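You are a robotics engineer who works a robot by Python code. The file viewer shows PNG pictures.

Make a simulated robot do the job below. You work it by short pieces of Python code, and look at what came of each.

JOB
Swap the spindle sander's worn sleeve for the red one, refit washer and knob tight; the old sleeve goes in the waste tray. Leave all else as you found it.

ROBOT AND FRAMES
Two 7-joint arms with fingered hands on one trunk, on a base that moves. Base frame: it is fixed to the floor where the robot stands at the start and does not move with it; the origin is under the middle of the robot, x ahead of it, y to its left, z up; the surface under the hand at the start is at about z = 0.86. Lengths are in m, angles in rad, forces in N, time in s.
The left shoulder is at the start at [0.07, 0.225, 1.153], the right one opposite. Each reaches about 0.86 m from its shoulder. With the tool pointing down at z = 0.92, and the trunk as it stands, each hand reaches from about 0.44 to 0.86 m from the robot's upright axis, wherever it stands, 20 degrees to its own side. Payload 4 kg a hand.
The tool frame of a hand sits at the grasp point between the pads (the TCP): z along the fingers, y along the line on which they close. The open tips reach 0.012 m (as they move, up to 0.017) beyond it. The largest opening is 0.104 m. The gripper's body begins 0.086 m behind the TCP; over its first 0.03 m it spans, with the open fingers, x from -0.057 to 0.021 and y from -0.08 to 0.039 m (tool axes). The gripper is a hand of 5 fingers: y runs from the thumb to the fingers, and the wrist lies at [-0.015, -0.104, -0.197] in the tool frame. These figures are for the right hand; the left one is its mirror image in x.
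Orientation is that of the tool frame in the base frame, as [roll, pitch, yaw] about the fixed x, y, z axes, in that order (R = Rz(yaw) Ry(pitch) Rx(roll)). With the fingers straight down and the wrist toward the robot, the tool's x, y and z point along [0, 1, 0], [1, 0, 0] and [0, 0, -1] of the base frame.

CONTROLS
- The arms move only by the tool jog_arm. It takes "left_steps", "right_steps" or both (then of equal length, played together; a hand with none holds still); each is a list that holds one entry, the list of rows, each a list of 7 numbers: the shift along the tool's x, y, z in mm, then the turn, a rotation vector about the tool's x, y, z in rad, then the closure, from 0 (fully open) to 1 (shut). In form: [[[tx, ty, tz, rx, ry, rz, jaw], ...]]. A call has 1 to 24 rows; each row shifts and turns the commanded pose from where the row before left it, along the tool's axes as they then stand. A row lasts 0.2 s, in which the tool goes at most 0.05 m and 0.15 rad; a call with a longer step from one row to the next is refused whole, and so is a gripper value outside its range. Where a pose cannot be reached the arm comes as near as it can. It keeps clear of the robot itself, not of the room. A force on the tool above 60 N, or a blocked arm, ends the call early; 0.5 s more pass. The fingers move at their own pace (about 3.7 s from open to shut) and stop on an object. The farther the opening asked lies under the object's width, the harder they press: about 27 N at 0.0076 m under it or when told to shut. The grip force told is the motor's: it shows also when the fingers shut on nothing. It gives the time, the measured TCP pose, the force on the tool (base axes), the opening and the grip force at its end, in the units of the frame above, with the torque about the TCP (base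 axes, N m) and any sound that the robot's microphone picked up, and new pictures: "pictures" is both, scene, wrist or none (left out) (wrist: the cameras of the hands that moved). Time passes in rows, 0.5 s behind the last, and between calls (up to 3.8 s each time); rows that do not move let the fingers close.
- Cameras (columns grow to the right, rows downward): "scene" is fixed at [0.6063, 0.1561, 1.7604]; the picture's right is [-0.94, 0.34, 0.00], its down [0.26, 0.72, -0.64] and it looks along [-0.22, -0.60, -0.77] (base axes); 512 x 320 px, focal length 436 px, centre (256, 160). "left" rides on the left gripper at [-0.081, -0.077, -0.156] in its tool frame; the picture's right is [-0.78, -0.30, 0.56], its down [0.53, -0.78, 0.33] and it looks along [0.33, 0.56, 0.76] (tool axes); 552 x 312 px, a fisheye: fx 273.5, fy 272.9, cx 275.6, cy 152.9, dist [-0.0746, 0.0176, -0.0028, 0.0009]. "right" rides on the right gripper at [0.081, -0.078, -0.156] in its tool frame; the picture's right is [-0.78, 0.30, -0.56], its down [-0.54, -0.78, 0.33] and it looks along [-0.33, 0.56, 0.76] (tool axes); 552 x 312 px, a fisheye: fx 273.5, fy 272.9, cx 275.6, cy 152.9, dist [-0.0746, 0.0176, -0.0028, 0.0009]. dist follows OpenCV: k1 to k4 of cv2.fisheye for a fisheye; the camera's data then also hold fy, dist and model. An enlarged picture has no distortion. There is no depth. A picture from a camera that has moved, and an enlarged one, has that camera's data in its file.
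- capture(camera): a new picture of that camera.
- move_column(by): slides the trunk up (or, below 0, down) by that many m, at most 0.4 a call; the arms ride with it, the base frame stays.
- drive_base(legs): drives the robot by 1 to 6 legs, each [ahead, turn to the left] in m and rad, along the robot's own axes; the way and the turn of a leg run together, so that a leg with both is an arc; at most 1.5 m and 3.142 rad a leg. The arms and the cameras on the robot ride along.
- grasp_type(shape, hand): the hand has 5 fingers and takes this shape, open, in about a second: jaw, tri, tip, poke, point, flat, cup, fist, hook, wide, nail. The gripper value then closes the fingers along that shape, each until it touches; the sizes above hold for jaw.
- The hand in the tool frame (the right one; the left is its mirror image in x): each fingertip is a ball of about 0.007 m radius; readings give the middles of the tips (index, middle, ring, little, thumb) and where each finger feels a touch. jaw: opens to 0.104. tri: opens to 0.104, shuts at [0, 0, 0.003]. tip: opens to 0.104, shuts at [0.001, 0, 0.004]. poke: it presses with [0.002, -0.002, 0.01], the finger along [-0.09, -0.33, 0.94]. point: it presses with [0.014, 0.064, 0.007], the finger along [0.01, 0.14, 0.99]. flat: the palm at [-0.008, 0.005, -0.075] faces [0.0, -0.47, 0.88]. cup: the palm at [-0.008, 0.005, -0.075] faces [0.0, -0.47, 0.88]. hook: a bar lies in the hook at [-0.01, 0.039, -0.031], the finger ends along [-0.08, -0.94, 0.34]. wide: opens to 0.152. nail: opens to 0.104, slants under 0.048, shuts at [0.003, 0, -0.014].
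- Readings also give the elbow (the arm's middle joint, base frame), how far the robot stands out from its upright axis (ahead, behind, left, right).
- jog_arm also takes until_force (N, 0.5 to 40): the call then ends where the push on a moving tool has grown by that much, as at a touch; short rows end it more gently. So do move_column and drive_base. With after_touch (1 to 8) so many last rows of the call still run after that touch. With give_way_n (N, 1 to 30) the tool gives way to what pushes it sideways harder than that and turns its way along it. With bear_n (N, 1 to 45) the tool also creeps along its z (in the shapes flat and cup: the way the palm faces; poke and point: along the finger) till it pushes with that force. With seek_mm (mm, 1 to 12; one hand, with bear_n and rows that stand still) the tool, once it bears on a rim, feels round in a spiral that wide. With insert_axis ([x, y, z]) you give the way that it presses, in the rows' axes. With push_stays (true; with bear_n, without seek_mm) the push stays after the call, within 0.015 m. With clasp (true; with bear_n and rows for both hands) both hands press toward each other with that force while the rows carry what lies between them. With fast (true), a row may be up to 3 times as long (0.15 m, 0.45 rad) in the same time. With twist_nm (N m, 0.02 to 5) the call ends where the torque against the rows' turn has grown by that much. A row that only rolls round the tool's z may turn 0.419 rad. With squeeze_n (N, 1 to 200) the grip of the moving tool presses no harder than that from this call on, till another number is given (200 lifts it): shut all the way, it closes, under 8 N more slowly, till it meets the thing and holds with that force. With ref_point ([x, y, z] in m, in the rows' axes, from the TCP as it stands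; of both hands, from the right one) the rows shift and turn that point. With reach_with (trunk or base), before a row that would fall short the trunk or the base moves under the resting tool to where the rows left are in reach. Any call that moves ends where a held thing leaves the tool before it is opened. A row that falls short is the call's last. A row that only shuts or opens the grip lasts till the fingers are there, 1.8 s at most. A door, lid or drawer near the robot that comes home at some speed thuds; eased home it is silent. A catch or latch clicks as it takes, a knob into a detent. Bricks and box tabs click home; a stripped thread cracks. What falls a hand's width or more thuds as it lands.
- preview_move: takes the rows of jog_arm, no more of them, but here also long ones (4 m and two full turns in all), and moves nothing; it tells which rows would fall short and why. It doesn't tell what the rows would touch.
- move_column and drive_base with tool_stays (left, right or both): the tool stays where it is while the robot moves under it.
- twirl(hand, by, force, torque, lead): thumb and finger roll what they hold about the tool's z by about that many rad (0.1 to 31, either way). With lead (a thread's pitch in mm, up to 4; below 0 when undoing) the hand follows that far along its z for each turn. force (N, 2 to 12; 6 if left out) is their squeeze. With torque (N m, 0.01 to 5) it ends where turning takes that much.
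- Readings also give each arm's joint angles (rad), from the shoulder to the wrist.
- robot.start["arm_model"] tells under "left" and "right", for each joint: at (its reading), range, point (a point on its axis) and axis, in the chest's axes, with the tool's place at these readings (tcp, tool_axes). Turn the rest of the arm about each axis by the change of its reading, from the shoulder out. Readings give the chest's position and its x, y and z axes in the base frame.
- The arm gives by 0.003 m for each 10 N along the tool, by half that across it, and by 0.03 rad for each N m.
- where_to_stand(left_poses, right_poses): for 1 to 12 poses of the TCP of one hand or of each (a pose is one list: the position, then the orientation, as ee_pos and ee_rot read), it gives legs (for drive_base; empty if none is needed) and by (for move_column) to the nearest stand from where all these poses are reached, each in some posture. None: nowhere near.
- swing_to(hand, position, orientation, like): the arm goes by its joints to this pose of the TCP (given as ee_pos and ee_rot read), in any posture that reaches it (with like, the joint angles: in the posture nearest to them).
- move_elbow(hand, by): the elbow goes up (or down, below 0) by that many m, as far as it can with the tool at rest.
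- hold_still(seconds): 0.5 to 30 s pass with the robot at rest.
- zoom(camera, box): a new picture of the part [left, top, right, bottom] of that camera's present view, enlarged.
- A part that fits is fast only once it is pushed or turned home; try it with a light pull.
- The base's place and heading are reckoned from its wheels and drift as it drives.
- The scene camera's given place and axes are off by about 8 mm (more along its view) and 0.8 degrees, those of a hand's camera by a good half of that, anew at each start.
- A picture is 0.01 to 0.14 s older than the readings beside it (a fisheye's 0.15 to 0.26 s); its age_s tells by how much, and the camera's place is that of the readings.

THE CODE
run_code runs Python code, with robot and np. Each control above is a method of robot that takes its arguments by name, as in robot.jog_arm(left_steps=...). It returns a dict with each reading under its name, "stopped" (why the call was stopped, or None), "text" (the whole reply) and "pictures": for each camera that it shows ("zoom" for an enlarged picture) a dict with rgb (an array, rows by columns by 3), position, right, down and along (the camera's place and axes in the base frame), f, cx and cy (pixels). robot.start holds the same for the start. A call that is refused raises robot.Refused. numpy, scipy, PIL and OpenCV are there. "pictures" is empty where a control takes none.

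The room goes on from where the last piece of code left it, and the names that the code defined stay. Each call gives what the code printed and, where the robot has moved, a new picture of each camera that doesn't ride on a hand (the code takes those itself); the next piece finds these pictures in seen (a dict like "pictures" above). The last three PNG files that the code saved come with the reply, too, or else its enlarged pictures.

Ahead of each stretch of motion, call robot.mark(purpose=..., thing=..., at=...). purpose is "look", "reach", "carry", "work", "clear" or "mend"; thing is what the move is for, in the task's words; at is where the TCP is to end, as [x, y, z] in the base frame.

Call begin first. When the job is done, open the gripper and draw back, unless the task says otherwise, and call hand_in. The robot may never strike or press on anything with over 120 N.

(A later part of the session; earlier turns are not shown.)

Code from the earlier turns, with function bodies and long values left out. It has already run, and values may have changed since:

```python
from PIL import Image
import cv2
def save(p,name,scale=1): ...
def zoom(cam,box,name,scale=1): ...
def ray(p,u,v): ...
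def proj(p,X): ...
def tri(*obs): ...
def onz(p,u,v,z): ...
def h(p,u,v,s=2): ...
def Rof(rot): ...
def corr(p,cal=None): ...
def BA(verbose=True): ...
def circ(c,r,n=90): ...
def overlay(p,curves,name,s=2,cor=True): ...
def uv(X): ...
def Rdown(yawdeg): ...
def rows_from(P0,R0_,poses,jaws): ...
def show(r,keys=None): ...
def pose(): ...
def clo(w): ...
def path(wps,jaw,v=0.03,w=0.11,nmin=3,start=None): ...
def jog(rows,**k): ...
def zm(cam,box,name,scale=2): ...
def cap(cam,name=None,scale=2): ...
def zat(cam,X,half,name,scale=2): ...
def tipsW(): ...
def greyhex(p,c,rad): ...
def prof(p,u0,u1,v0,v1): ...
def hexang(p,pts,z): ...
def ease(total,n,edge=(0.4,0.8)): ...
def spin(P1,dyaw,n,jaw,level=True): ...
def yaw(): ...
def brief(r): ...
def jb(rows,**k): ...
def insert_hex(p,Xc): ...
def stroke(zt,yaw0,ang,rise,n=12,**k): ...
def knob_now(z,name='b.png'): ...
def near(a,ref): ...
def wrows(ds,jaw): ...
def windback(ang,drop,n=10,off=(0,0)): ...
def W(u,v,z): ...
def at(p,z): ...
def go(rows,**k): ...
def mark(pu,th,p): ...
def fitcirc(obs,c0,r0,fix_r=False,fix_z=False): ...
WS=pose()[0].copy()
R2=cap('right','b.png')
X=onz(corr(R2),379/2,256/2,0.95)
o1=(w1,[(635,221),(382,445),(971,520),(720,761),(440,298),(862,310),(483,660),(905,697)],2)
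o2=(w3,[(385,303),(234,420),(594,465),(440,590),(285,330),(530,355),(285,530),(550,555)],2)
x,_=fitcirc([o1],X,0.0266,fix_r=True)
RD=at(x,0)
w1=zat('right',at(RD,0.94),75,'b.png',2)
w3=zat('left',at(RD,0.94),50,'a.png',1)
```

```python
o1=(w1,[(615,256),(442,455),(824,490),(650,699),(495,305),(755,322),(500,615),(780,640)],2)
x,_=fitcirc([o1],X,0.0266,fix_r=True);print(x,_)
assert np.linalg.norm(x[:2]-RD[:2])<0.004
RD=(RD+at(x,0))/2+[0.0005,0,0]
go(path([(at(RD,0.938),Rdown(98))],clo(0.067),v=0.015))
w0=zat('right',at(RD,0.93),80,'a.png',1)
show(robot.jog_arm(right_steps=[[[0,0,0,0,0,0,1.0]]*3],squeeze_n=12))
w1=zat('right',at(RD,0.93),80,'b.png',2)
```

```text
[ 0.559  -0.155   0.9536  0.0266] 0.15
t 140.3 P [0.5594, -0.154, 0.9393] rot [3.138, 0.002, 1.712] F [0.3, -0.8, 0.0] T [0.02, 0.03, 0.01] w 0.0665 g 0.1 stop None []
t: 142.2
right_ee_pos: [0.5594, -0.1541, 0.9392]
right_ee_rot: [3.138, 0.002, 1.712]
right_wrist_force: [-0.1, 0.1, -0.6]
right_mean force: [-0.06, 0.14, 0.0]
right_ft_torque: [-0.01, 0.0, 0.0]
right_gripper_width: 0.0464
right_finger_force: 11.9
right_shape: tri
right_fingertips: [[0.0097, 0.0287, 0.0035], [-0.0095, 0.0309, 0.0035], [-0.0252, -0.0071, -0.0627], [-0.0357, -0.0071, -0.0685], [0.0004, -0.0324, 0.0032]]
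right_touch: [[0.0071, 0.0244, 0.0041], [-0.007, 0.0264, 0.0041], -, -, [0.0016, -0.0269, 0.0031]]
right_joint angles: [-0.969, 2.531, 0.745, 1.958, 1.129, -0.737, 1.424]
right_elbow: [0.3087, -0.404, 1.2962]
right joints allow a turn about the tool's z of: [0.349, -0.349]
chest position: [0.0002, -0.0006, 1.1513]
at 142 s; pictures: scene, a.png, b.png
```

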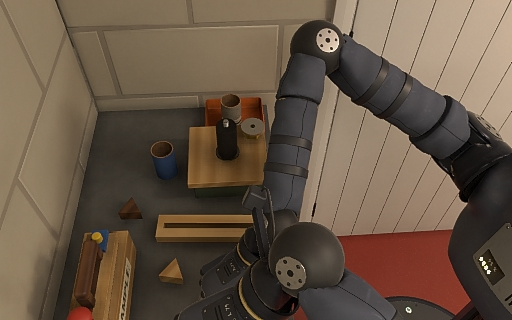

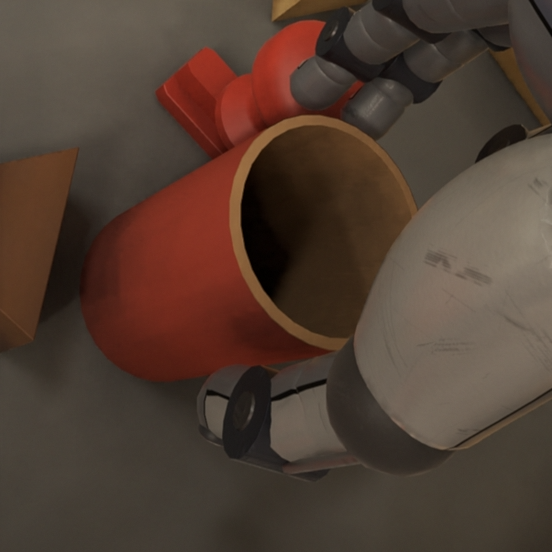

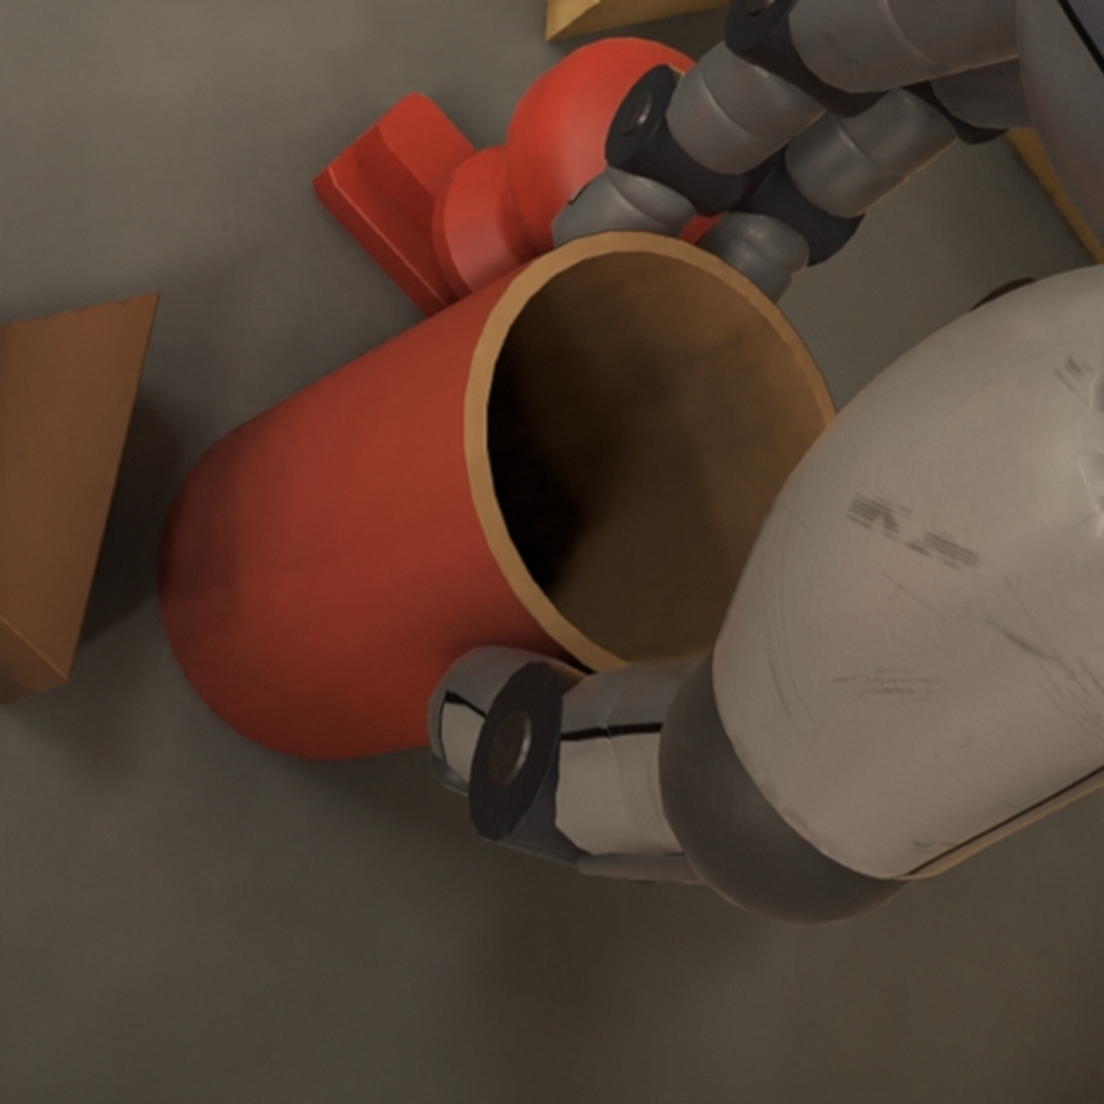

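```python
RP=pose()[0].copy()
C2=np.array([0.4495,-0.5157,0])
mark('carry','red sleeve',at(C2,1.027))
rows=path([(at(RP+0.01*(C2-RP),0.982),Rdown(97)),(at(RP+0.5*(C2-RP),1.095),Rdown(85)),(at(RP+0.84*(C2-RP),1.149),Rdown(75)),(at(C2,1.143),Rdown(70))],1.0,v=0.03);print(len(rows))
go(rows)
w1=zat('right',at(C2,1.10),75,'b.png',2);w2=zat('scene',at(C2,1.09),42,'c.png');w3=zat('scene',at(C2,1.05),25,'a.png')
```

```text
19
t 146.5 P [0.4467, -0.5151, 1.1417] rot [-3.138, -0.004, 1.224] F [-0.5, 0.1, 0.1] T [-0.01, 0.05, 0.0] w 0.0459 g 11.9 stop None []
   touch [[0.0069, 0.024, 0.0037], [-0.0062, 0.026, 0.0038], None, None, [0.0011, -0.0266, 0.0034]]
at 146 s; pictures: scene, b.png, c.png, a.png
```

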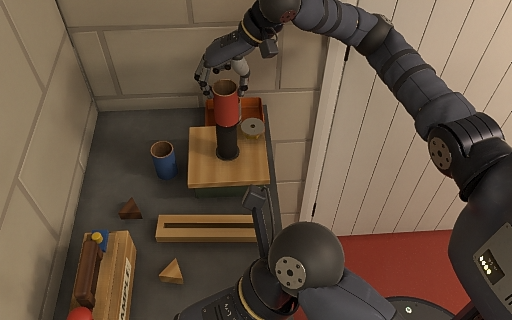

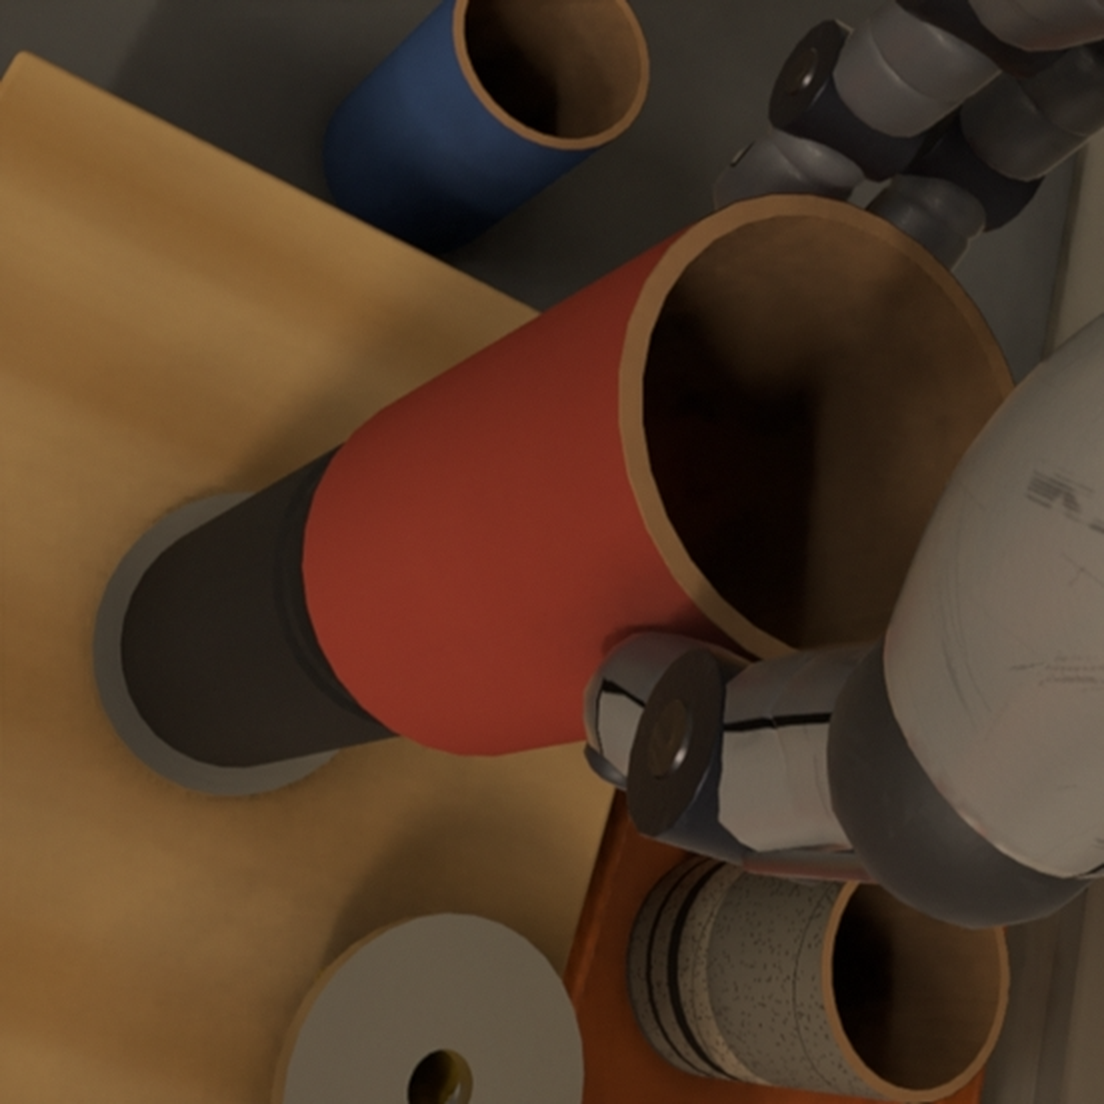

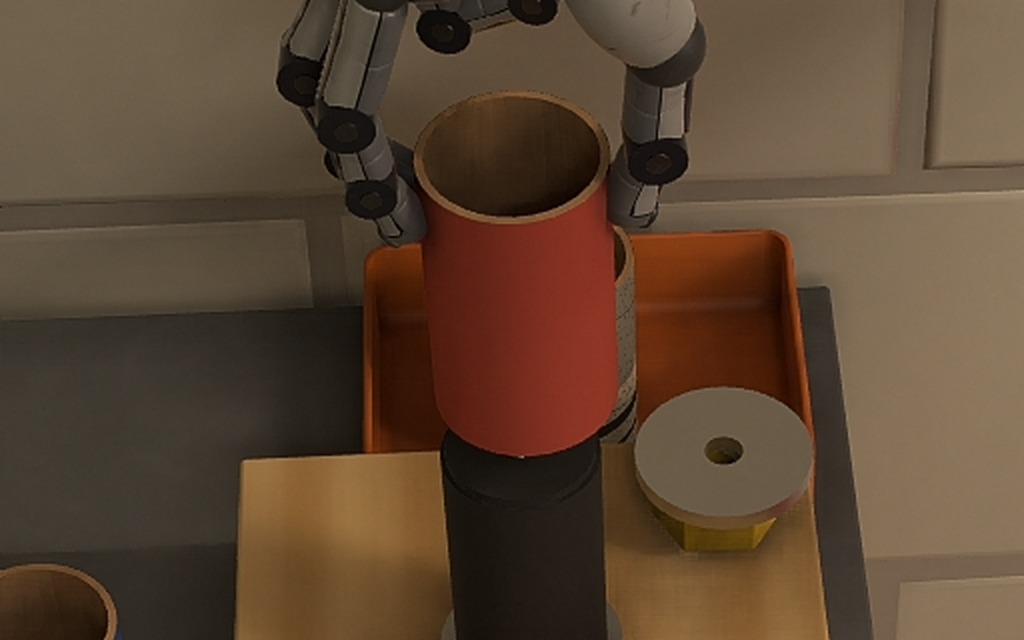

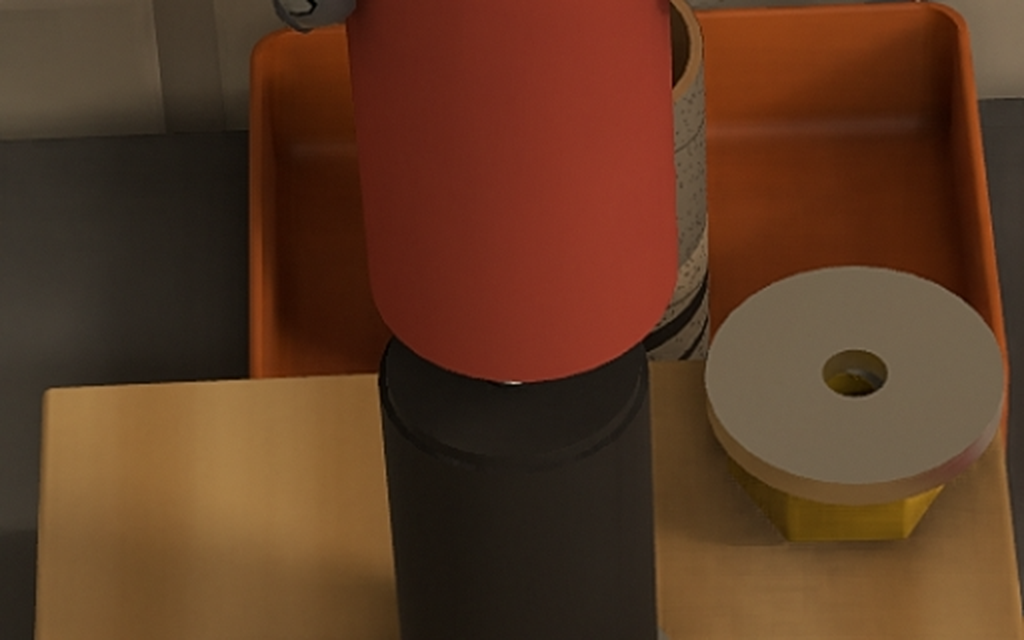

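```python
top=[(w1,[(792,194),(619,400),(672,240),(650,540),(700,610),(900,228),(985,330)],2),(w2,[(512,90),(414,157),(610,155),(512,223),(443,110),(580,108),(445,204),(582,202)],2)]
bot=[(w1,[(303,560),(320,485),(322,650),(395,733),(470,755)],2),(w3,[(525,381),(395,335),(450,369),(600,367),(655,330)],2)]
print('top',fitcirc(top,at(C2,1.155),0.0266))
print('bot',fitcirc(bot,at(C2,1.063),0.0266,fix_r=True))
print('flange',fitcirc([(w1,[(94,645),(130,545),(120,735),(225,796),(215,496),(300,778)],2)],at(C2,0.946),0.029,fix_z=True))
print('drum base',fitcirc([(w1,[(121,645),(150,565),(150,730),(230,767)],2)],at(C2,0.948),0.023,fix_z=True))
print('drum top',fitcirc([(w3,[(380,385),(649,380),(515,469),(420,442),(610,440)],2),(w1,[(276,580),(290,505),(300,660),(350,715)],2)],at(C2,1.036),0.023))
```

```text
top (array([ 0.4474, -0.5165,  1.1529,  0.0266]), 0.34)
bot (array([ 0.4467, -0.5176,  1.0609,  0.0266]), 0.17)
flange (array([ 0.4493, -0.5203,  0.946 ,  0.0293]), 0.2)
drum base (array([ 0.4488, -0.5194,  0.948 ,  0.0239]), 0.08)
drum top (array([ 0.4492, -0.5197,  1.0348,  0.0241]), 0.23)
at 146 s; pictures: none, as the robot has not moved
```

```python
jb(wrows([[1.0,-0.5,-4],[1.0,-0.5,-7],[0.3,-0.2,-5],[0,0,-2],[0,0,0]],1.0))
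w1=zat('right',at(C2,1.04),50,'b.png',2);w3=zat('scene',at(C2,1.04),25,'a.png')
def bright(p,name,g=0.55,s=2):
    im=(255*(p['rgb']/255.)**g).astype(np.uint8);Image.fromarray(cv2.resize(im,None,fx=s,fy=s,interpolation=cv2.INTER_CUBIC)).save(name)
bright(w1,'b.png');bright(w3,'a.png')
```

```text
t 147.6 P [0.4514, -0.5171, 1.1241] rot [-3.135, 0.001, 1.226] F [0.1, -0.7, -0.8] T [-0.02, 0.03, -0.01] w 0.0459 g 12.0 stop None []
   touch [[0.0068, 0.0243, 0.0043], [-0.0068, 0.0262, 0.0035], None, None, [0.0009, -0.0272, 0.003]]
at 148 s; pictures: scene, b.png, a.png
```

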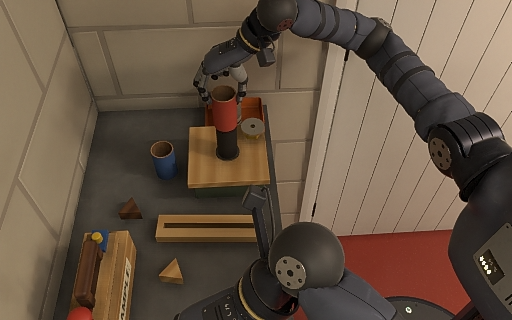

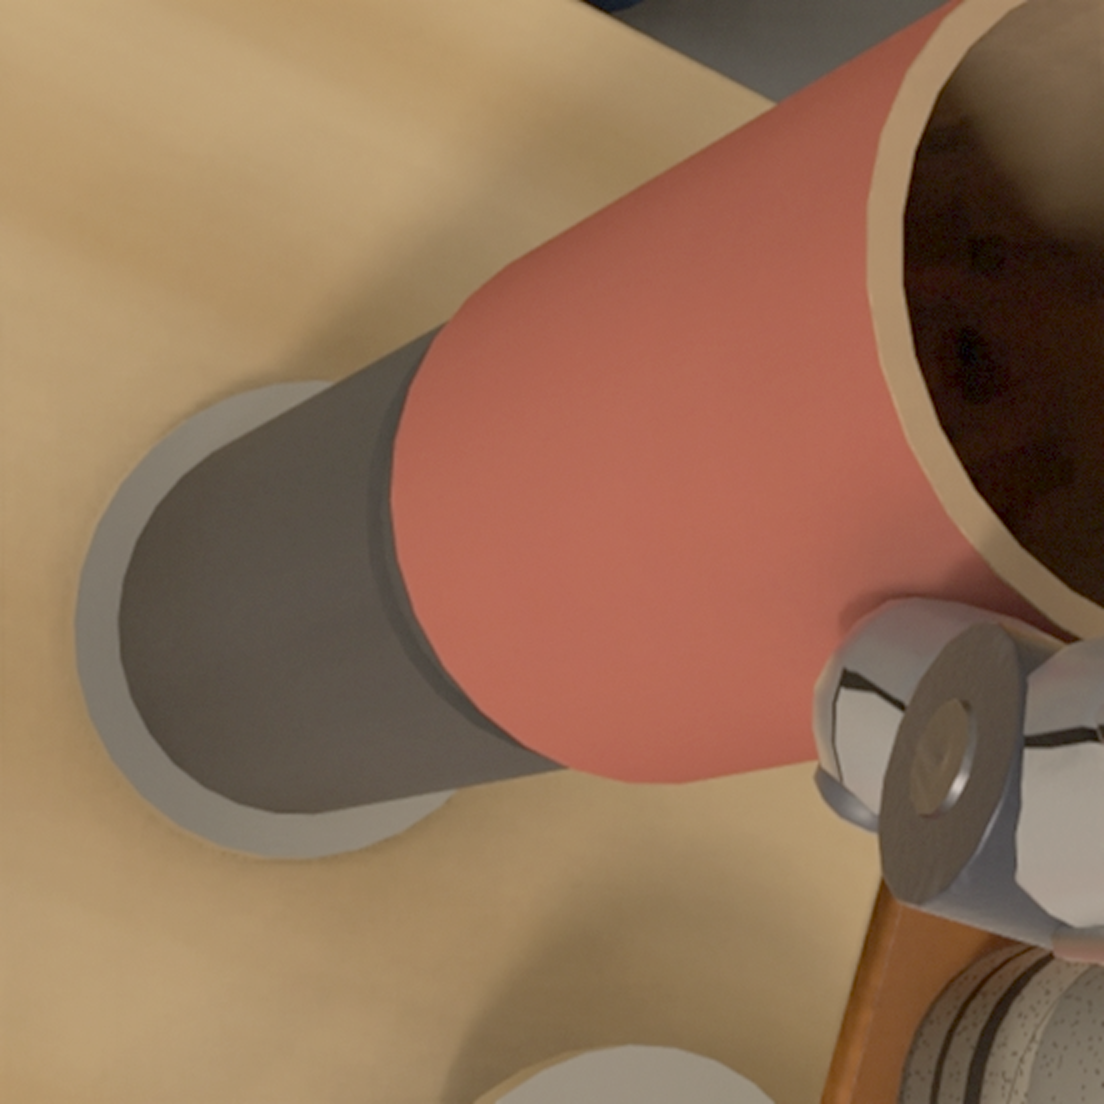

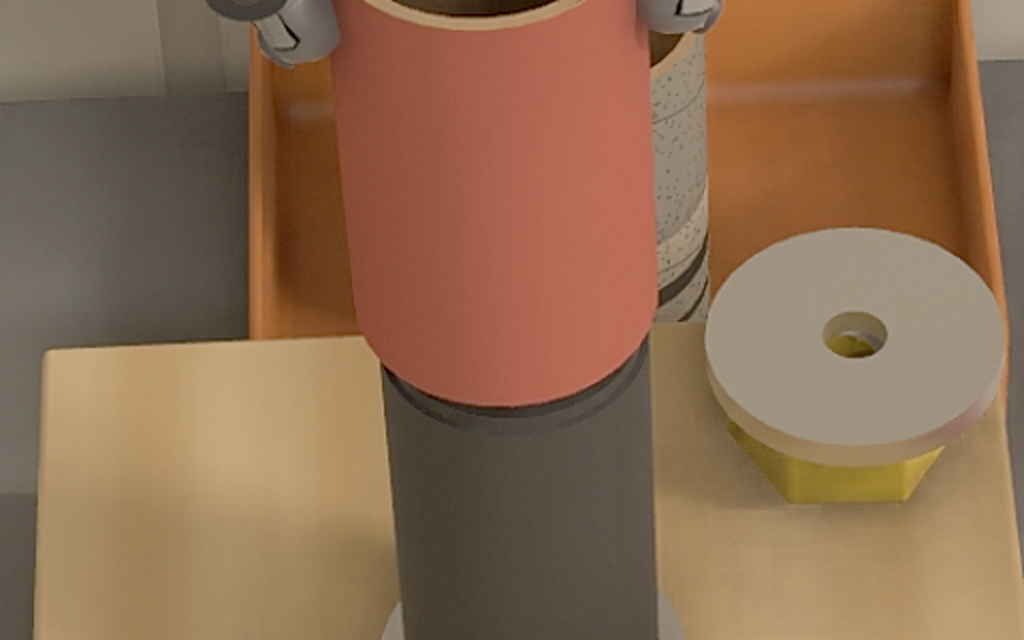

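```python
bot=[(w1,[(391,495),(407,390),(416,615),(480,712),(560,766),(660,783),(465,302)],2),(w3,[(507,406),(380,360),(430,392),(580,392),(635,356)],2)]
b,_=fitcirc(bot,at(C2,1.043),0.0266,fix_r=True);print(b,_)
dr=[(w3,[(515,431),(420,406),(610,402),(384,370),(649,355)],2),(w1,[(368,520),(378,420),(395,635),(450,712),(510,748)],2)]
d,_=fitcirc(dr,at(C2,1.036),0.0236,fix_r=True);print(d,_)
print('flange',fitcirc([(w1,[(76,625),(125,475),(115,765),(290,858),(290,382),(410,827)],2)],at(C2,0.948),0.029,fix_z=True))
for z in (1.043,1.045):
  print([fitcirc([o],at(C2,z),0.0266,fix_r=True,fix_z=True)[0][:2]-fitcirc([o2],at(C2,z-0.0078),0.0236,fix_r=True,fix_z=True)[0][:2] for o,o2 in zip(bot,dr[::-1])])
```

```text
[ 0.4502 -0.5183  1.0455  0.0266] 0.16
[ 0.4497 -0.5156  1.038   0.0236] 0.51
flange (array([ 0.4497, -0.5173,  0.948 ,  0.0291]), 0.12)
[array([ 0.0009, -0.0026]), array([ 0.0002, -0.0022])]
[array([ 0.0009, -0.0026]), array([ 0.0002, -0.0022])]
at 148 s; pictures: none, as the robot has not moved
```

```python
mark('work','red sleeve',at(C2,1.027))
r=jb(wrows([[-0.5,1.0,-1.5],[-0.2,0.4,-1.5]]+[[0,0,-2]]*5+[[0,0,-3]]*4,1.0),until_force=4)
w1=zat('right',at(C2,1.04),60,'b.png',1.5);w3=zat('scene',at(C2,1.04),35,'a.png')
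bright(w1,'b.png',s=1.5);bright(w3,'a.png')
```

```text
t 150.2 P [0.4499, -0.5152, 1.0987] rot [-3.135, 0.001, 1.226] F [0.2, -0.2, 0.4] T [-0.02, -0.02, 0.0] w 0.0459 g 11.9 stop None []
   touch [[0.007, 0.0237, 0.0044], [-0.0066, 0.0258, 0.0034], None, None, [-0.0003, -0.0252, 0.0029]]
at 150 s; pictures: scene, b.png, a.png
```

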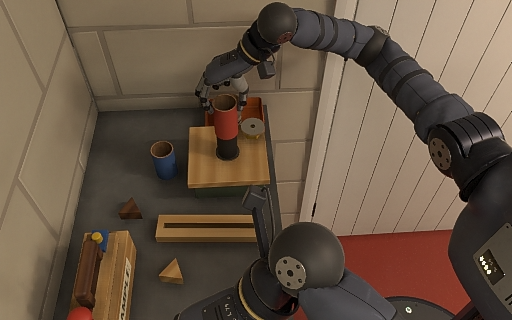

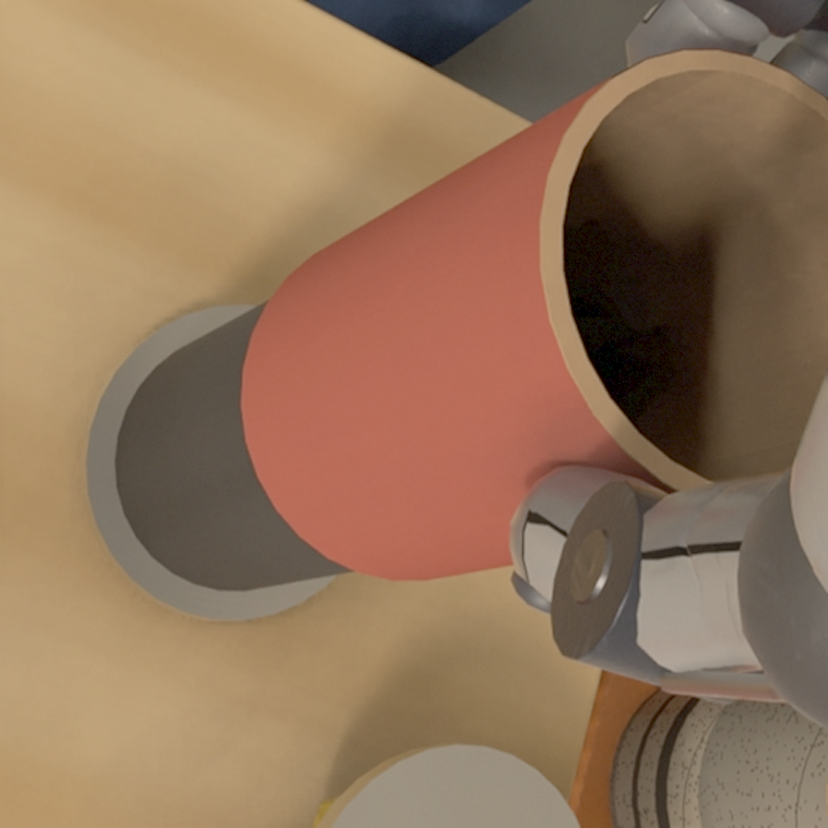

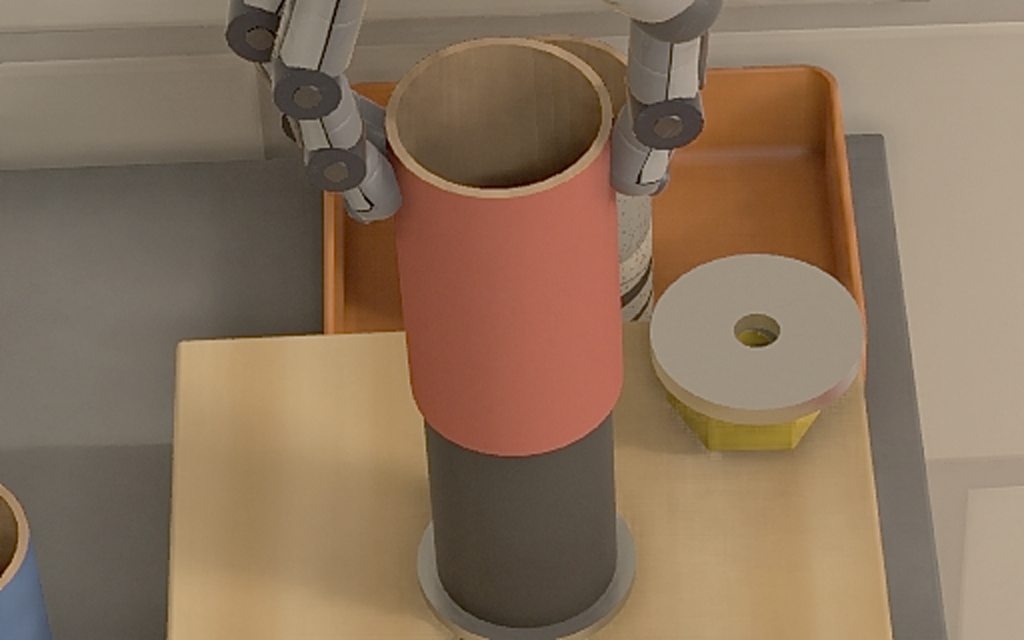

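```python
r=jb(wrows([[-0.05,-0.12,-5]]*12+[[0,0,-3]]*6,1.0),until_force=5)
w1=zat('right',at(C2,1.02),80,'b.png',1.5);w3=zat('scene',at(C2,1.02),40,'a.png')
```

```text
t 154.5 P [0.4508, -0.5164, 1.0291] rot [3.139, 0.003, 1.224] F [0.5, 0.6, 2.1] T [0.02, -0.02, 0.0] w 0.0463 g 11.7 stop stopped in row 18 (right hand): the force on the tool changed by as much as was asked; the commanded pose now lies on the row's line, as far along as the tool got ["stopped in row 18 (right hand): the force on the tool changed by as much as was asked; the commanded pose now lies on the row's line, as far along as the tool got"]
   touch [[0.0071, 0.025, 0.0032], [-0.007, 0.0259, 0.0039], None, None, [0.0012, -0.0261, 0.0031]]
at 154 s; pictures: scene, b.png, a.png
```

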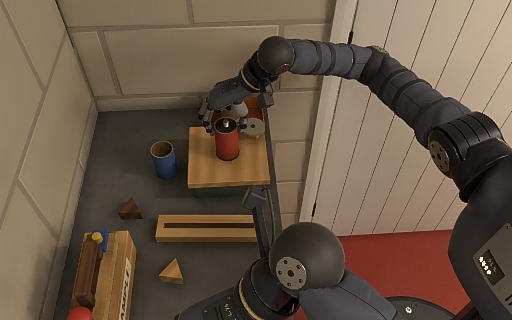

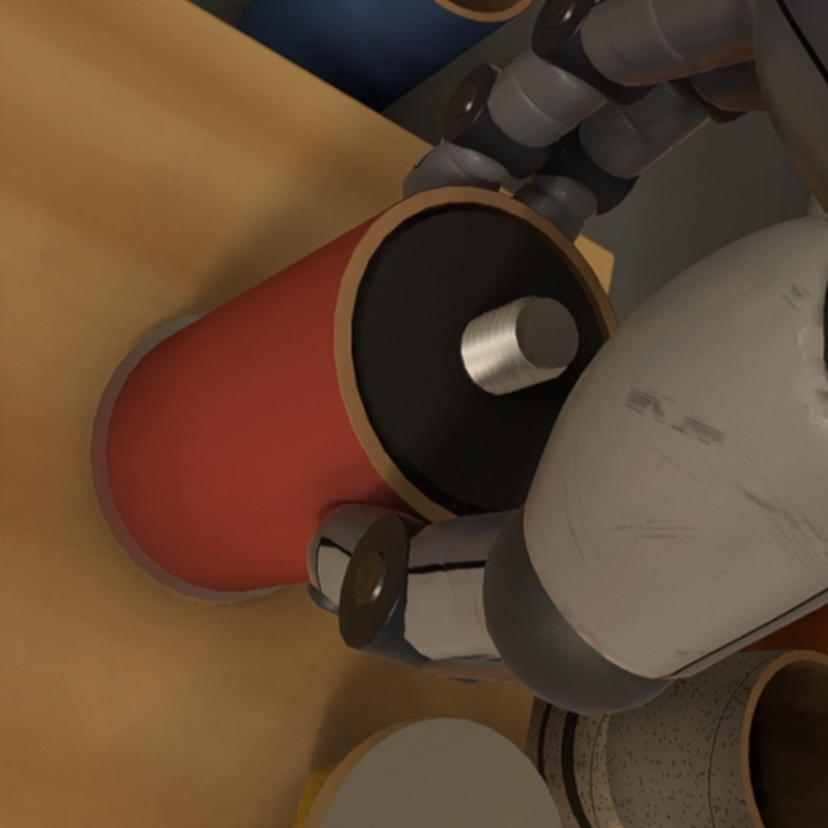

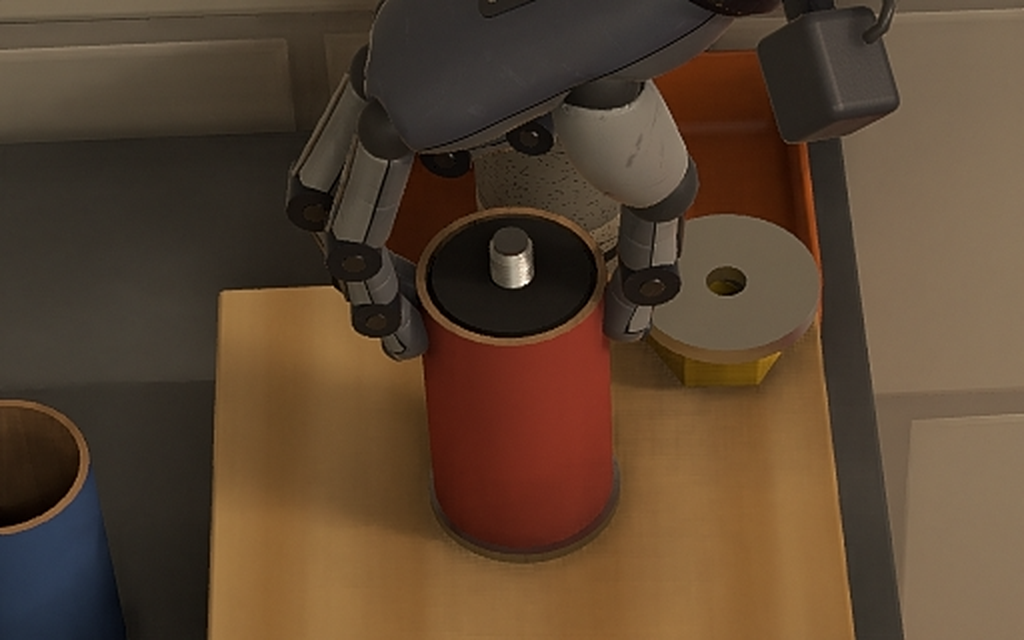

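```python
P0=pose()[0].copy()
WC=onz(corr(w3),*h(w3,726,281)[1:],0.9695);print(WC,WS)
WC=at((WC+WS)/2,0)
mark('reach','washer',at(WC,0.971))
rows=[[0,0,0,0,0,0,clo(0.074)]]+path([(at(P0,1.066),Rdown(68)),(at((WC+P0)/2,1.077),Rdown(58)),(at(WC,1.052),Rdown(48)),(at(WC,0.992),Rdown(45))],clo(0.076),v=0.03,w=0.12);print(len(rows))
go(rows)
w1=zat('right',at(WC,0.965),70,'b.png',2);w3=zat('scene',at(WC,0.97),30,'a.png')
```

```text
[ 0.3717 -0.5586  0.9695] [ 0.3748 -0.5566  0.9723]
10
t 157.7 P [0.3743, -0.5578, 0.9912] rot [-3.133, -0.002, 0.782] F [0.6, -0.7, 0.1] T [-0.03, 0.0, 0.0] w 0.0766 g 0.0 stop None []
at 158 s; pictures: scene, b.png, a.png
```

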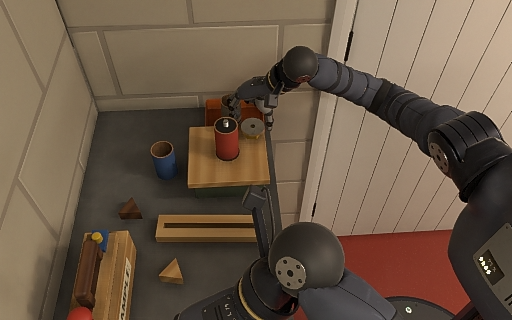

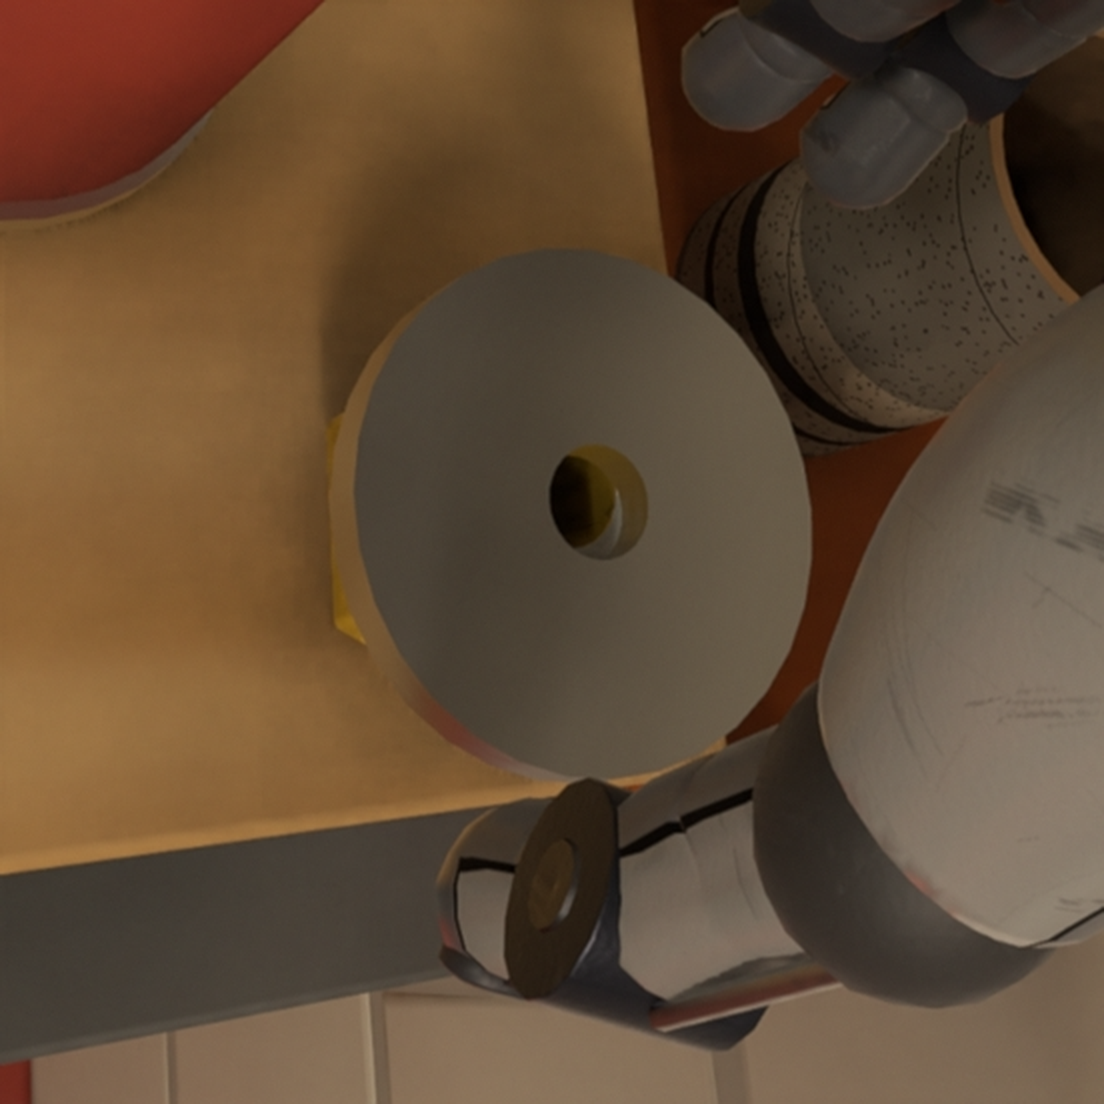

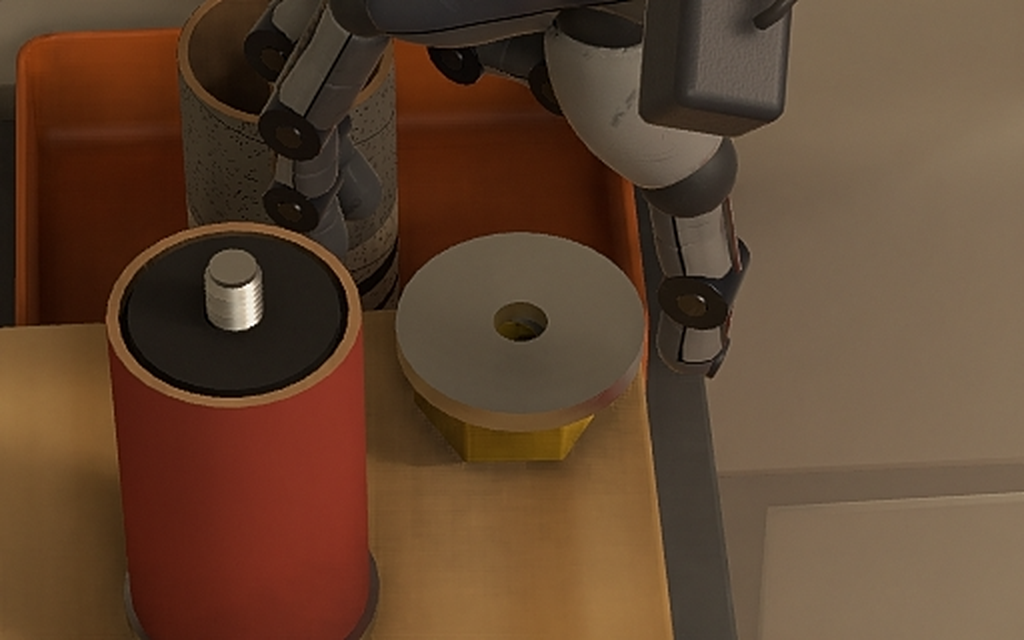

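```python
X,e=tri(h(corr(w1),598,502),h(corr(w3),520.5,321));print(X,e)
x,_=fitcirc([(w1,[(565,248),(355,480),(812,530),(600,778),(410,318),(735,330),(425,688),(755,708)],2)],X,0.029,fix_r=True);print(x,_)
WC=at((X+x[:3])/2,0)
go(path([(at(WC,0.9708),Rdown(45))],clo(0.069),v=0.01))
if abs(pose()[0][2]-0.9706)<0.0015:
    show(robot.jog_arm(right_steps=[[[0,0,0,0,0,0,1.0]]*3],squeeze_n=12))
w1=zat('right',at(WC,0.965),75,'b.png',1.5);w3=zat('scene',at(WC,0.97),30,'a.png')
```

```text
[ 0.3726 -0.5552  0.9732] [0.0001, 0.0001]
[ 0.3726 -0.5563  0.9716  0.029 ] 0.12
t 159.0 P [0.3713, -0.5564, 0.9691] rot [3.141, 0.001, 0.784] F [-0.1, -0.4, 0.6] T [0.01, -0.01, 0.03] w 0.0694 g 0.0 stop None []
at 159 s; pictures: scene, b.png, a.png
```

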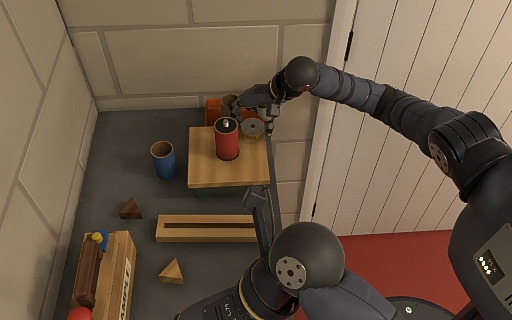

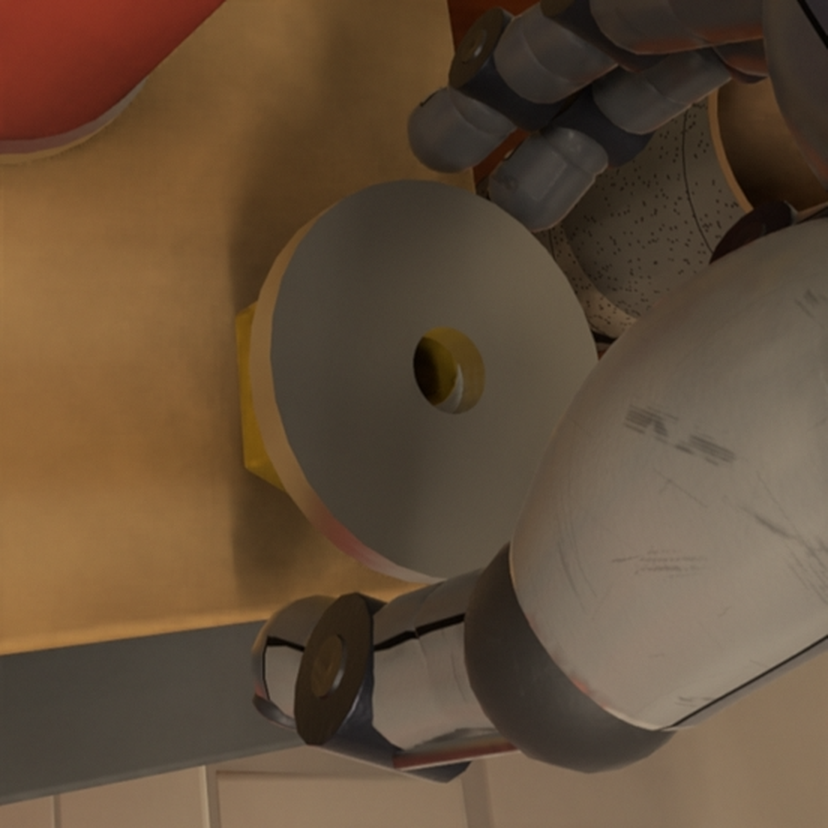

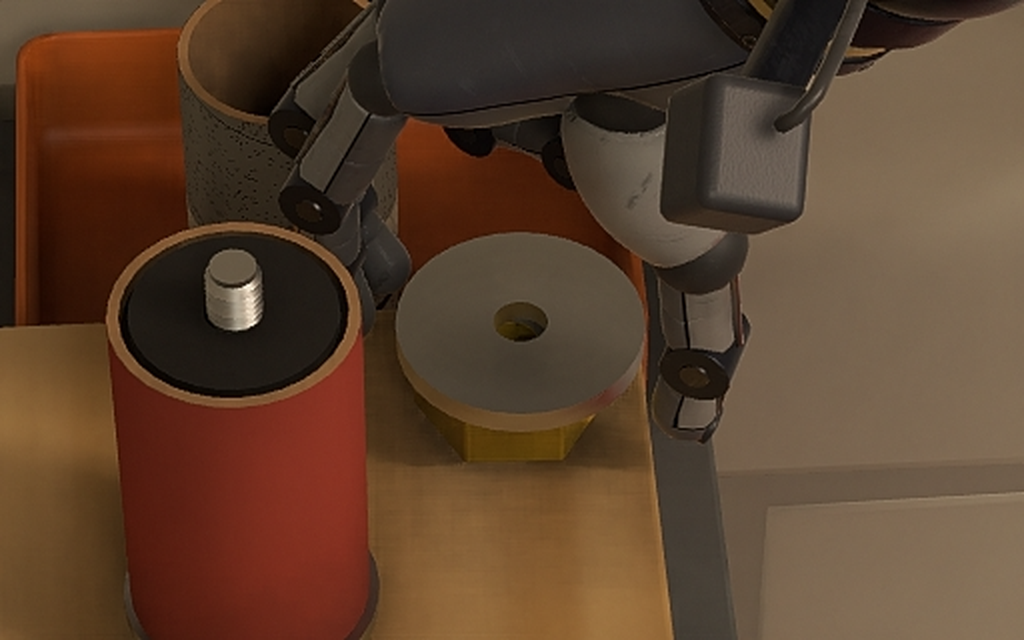

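```python
rows=wrows([[0.7,0.0,2.0]],clo(0.065))+[[0,0,0,0,0,0,1.0]]*3
show(robot.jog_arm(right_steps=[rows],squeeze_n=12))
w1=zat('right',at(WC,0.965),75,'b.png',1.5);w3=zat('scene',at(WC,0.97),30,'a.png')
```

```text
t: 161.0
right_ee_pos: [0.3731, -0.5548, 0.9711]
right_ee_rot: [3.141, 0.001, 0.784]
right_wrist_force: [0.0, -0.2, -0.2]
right_mean force: [0.15, -0.01, 0.41]
right_ft_torque: [0.02, -0.01, 0.0]
right_gripper_width: 0.0482
right_finger_force: 11.8
right_shape: tri
right_fingertips: [[0.009, 0.0299, 0.0044], [-0.0086, 0.0306, 0.0047], [-0.0259, -0.0072, -0.0627], [-0.0356, -0.0085, -0.0685], [0.0017, -0.034, 0.0026]]
right_touch: [[0.0075, 0.0254, 0.0039], [-0.0078, 0.0274, 0.0044], -, -, [-0.0001, -0.0287, 0.0029]]
right_joint angles: [-0.312, 1.012, 0.81, 2.136, 0.766, -1.754, 0.733]
right_elbow: [0.0331, -0.5093, 0.9916]
right joints allow a turn about the tool's z of: [2.094, -3.665]
chest position: [0.0003, -0.0011, 1.1495]
at 161 s; pictures: scene, b.png, a.png
```

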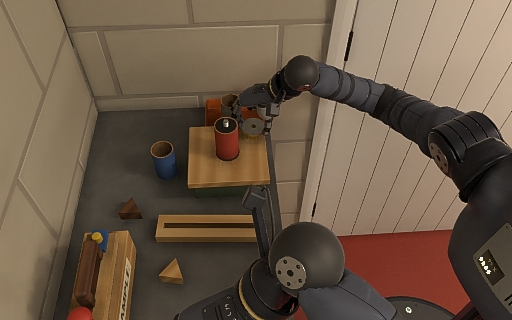

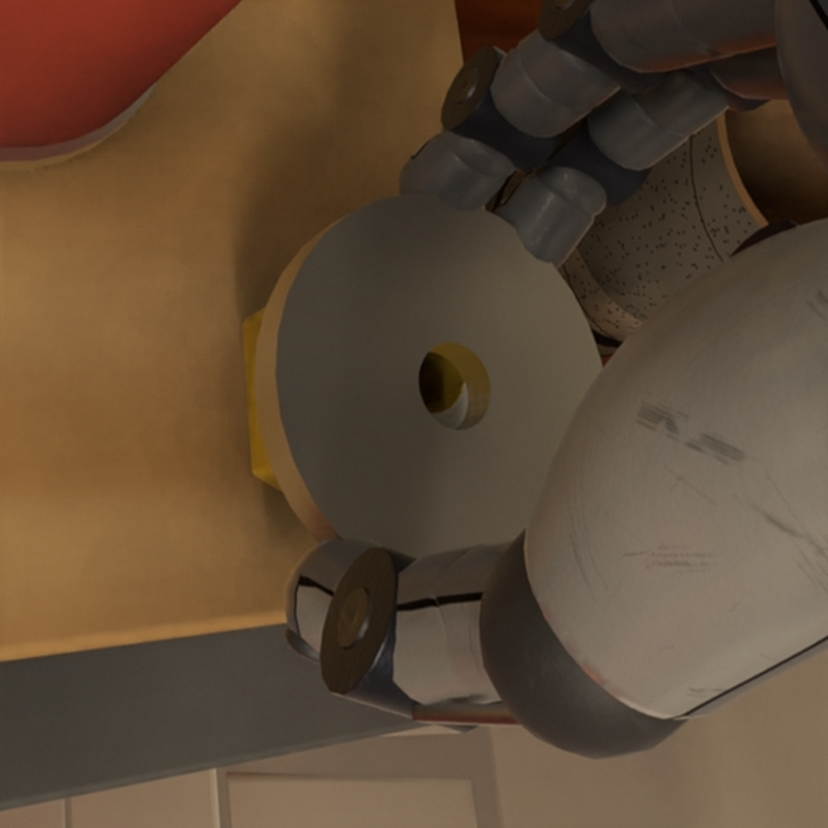

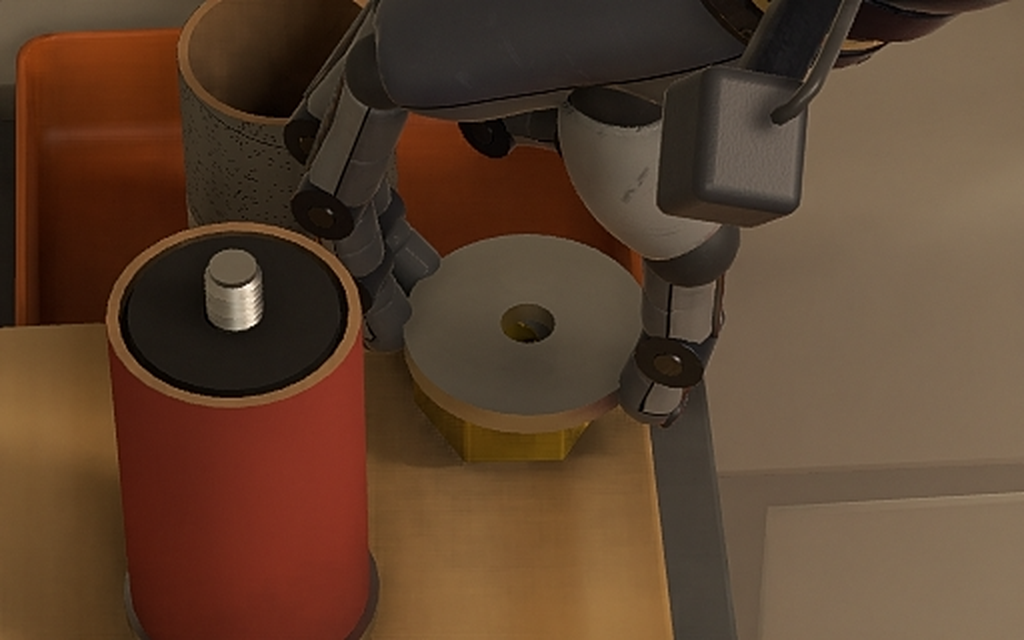

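```python
P0=pose()[0].copy()
C3=np.array([0.4505,-0.5168,0])
mark('carry','washer',at(C3,1.047))
rows=path([(at(P0,1.04),Rdown(47)),(at(P0+0.3*(C3-P0),1.076),Rdown(58)),(at(C3,1.067),Rdown(72))],1.0,v=0.025,w=0.12);print(len(rows))
go(rows+[[0,0,0,0,0,0,1.0]])
w1=zat('right',at(C3,1.06),55,'b.png',2);w3=zat('scene',at(C3,1.055),25,'a.png')
```

```text
10
t 163.4 P [0.4486, -0.5175, 1.0694] rot [3.139, -0.003, 1.255] F [0.3, -0.4, -1.0] T [0.04, 0.01, 0.0] w 0.0481 g 12.2 stop None []
   touch [[0.0071, 0.0244, 0.0043], [-0.0083, 0.0266, 0.0039], None, None, [-0.0002, -0.0293, 0.003]]
at 163 s; pictures: scene, b.png, a.png
```

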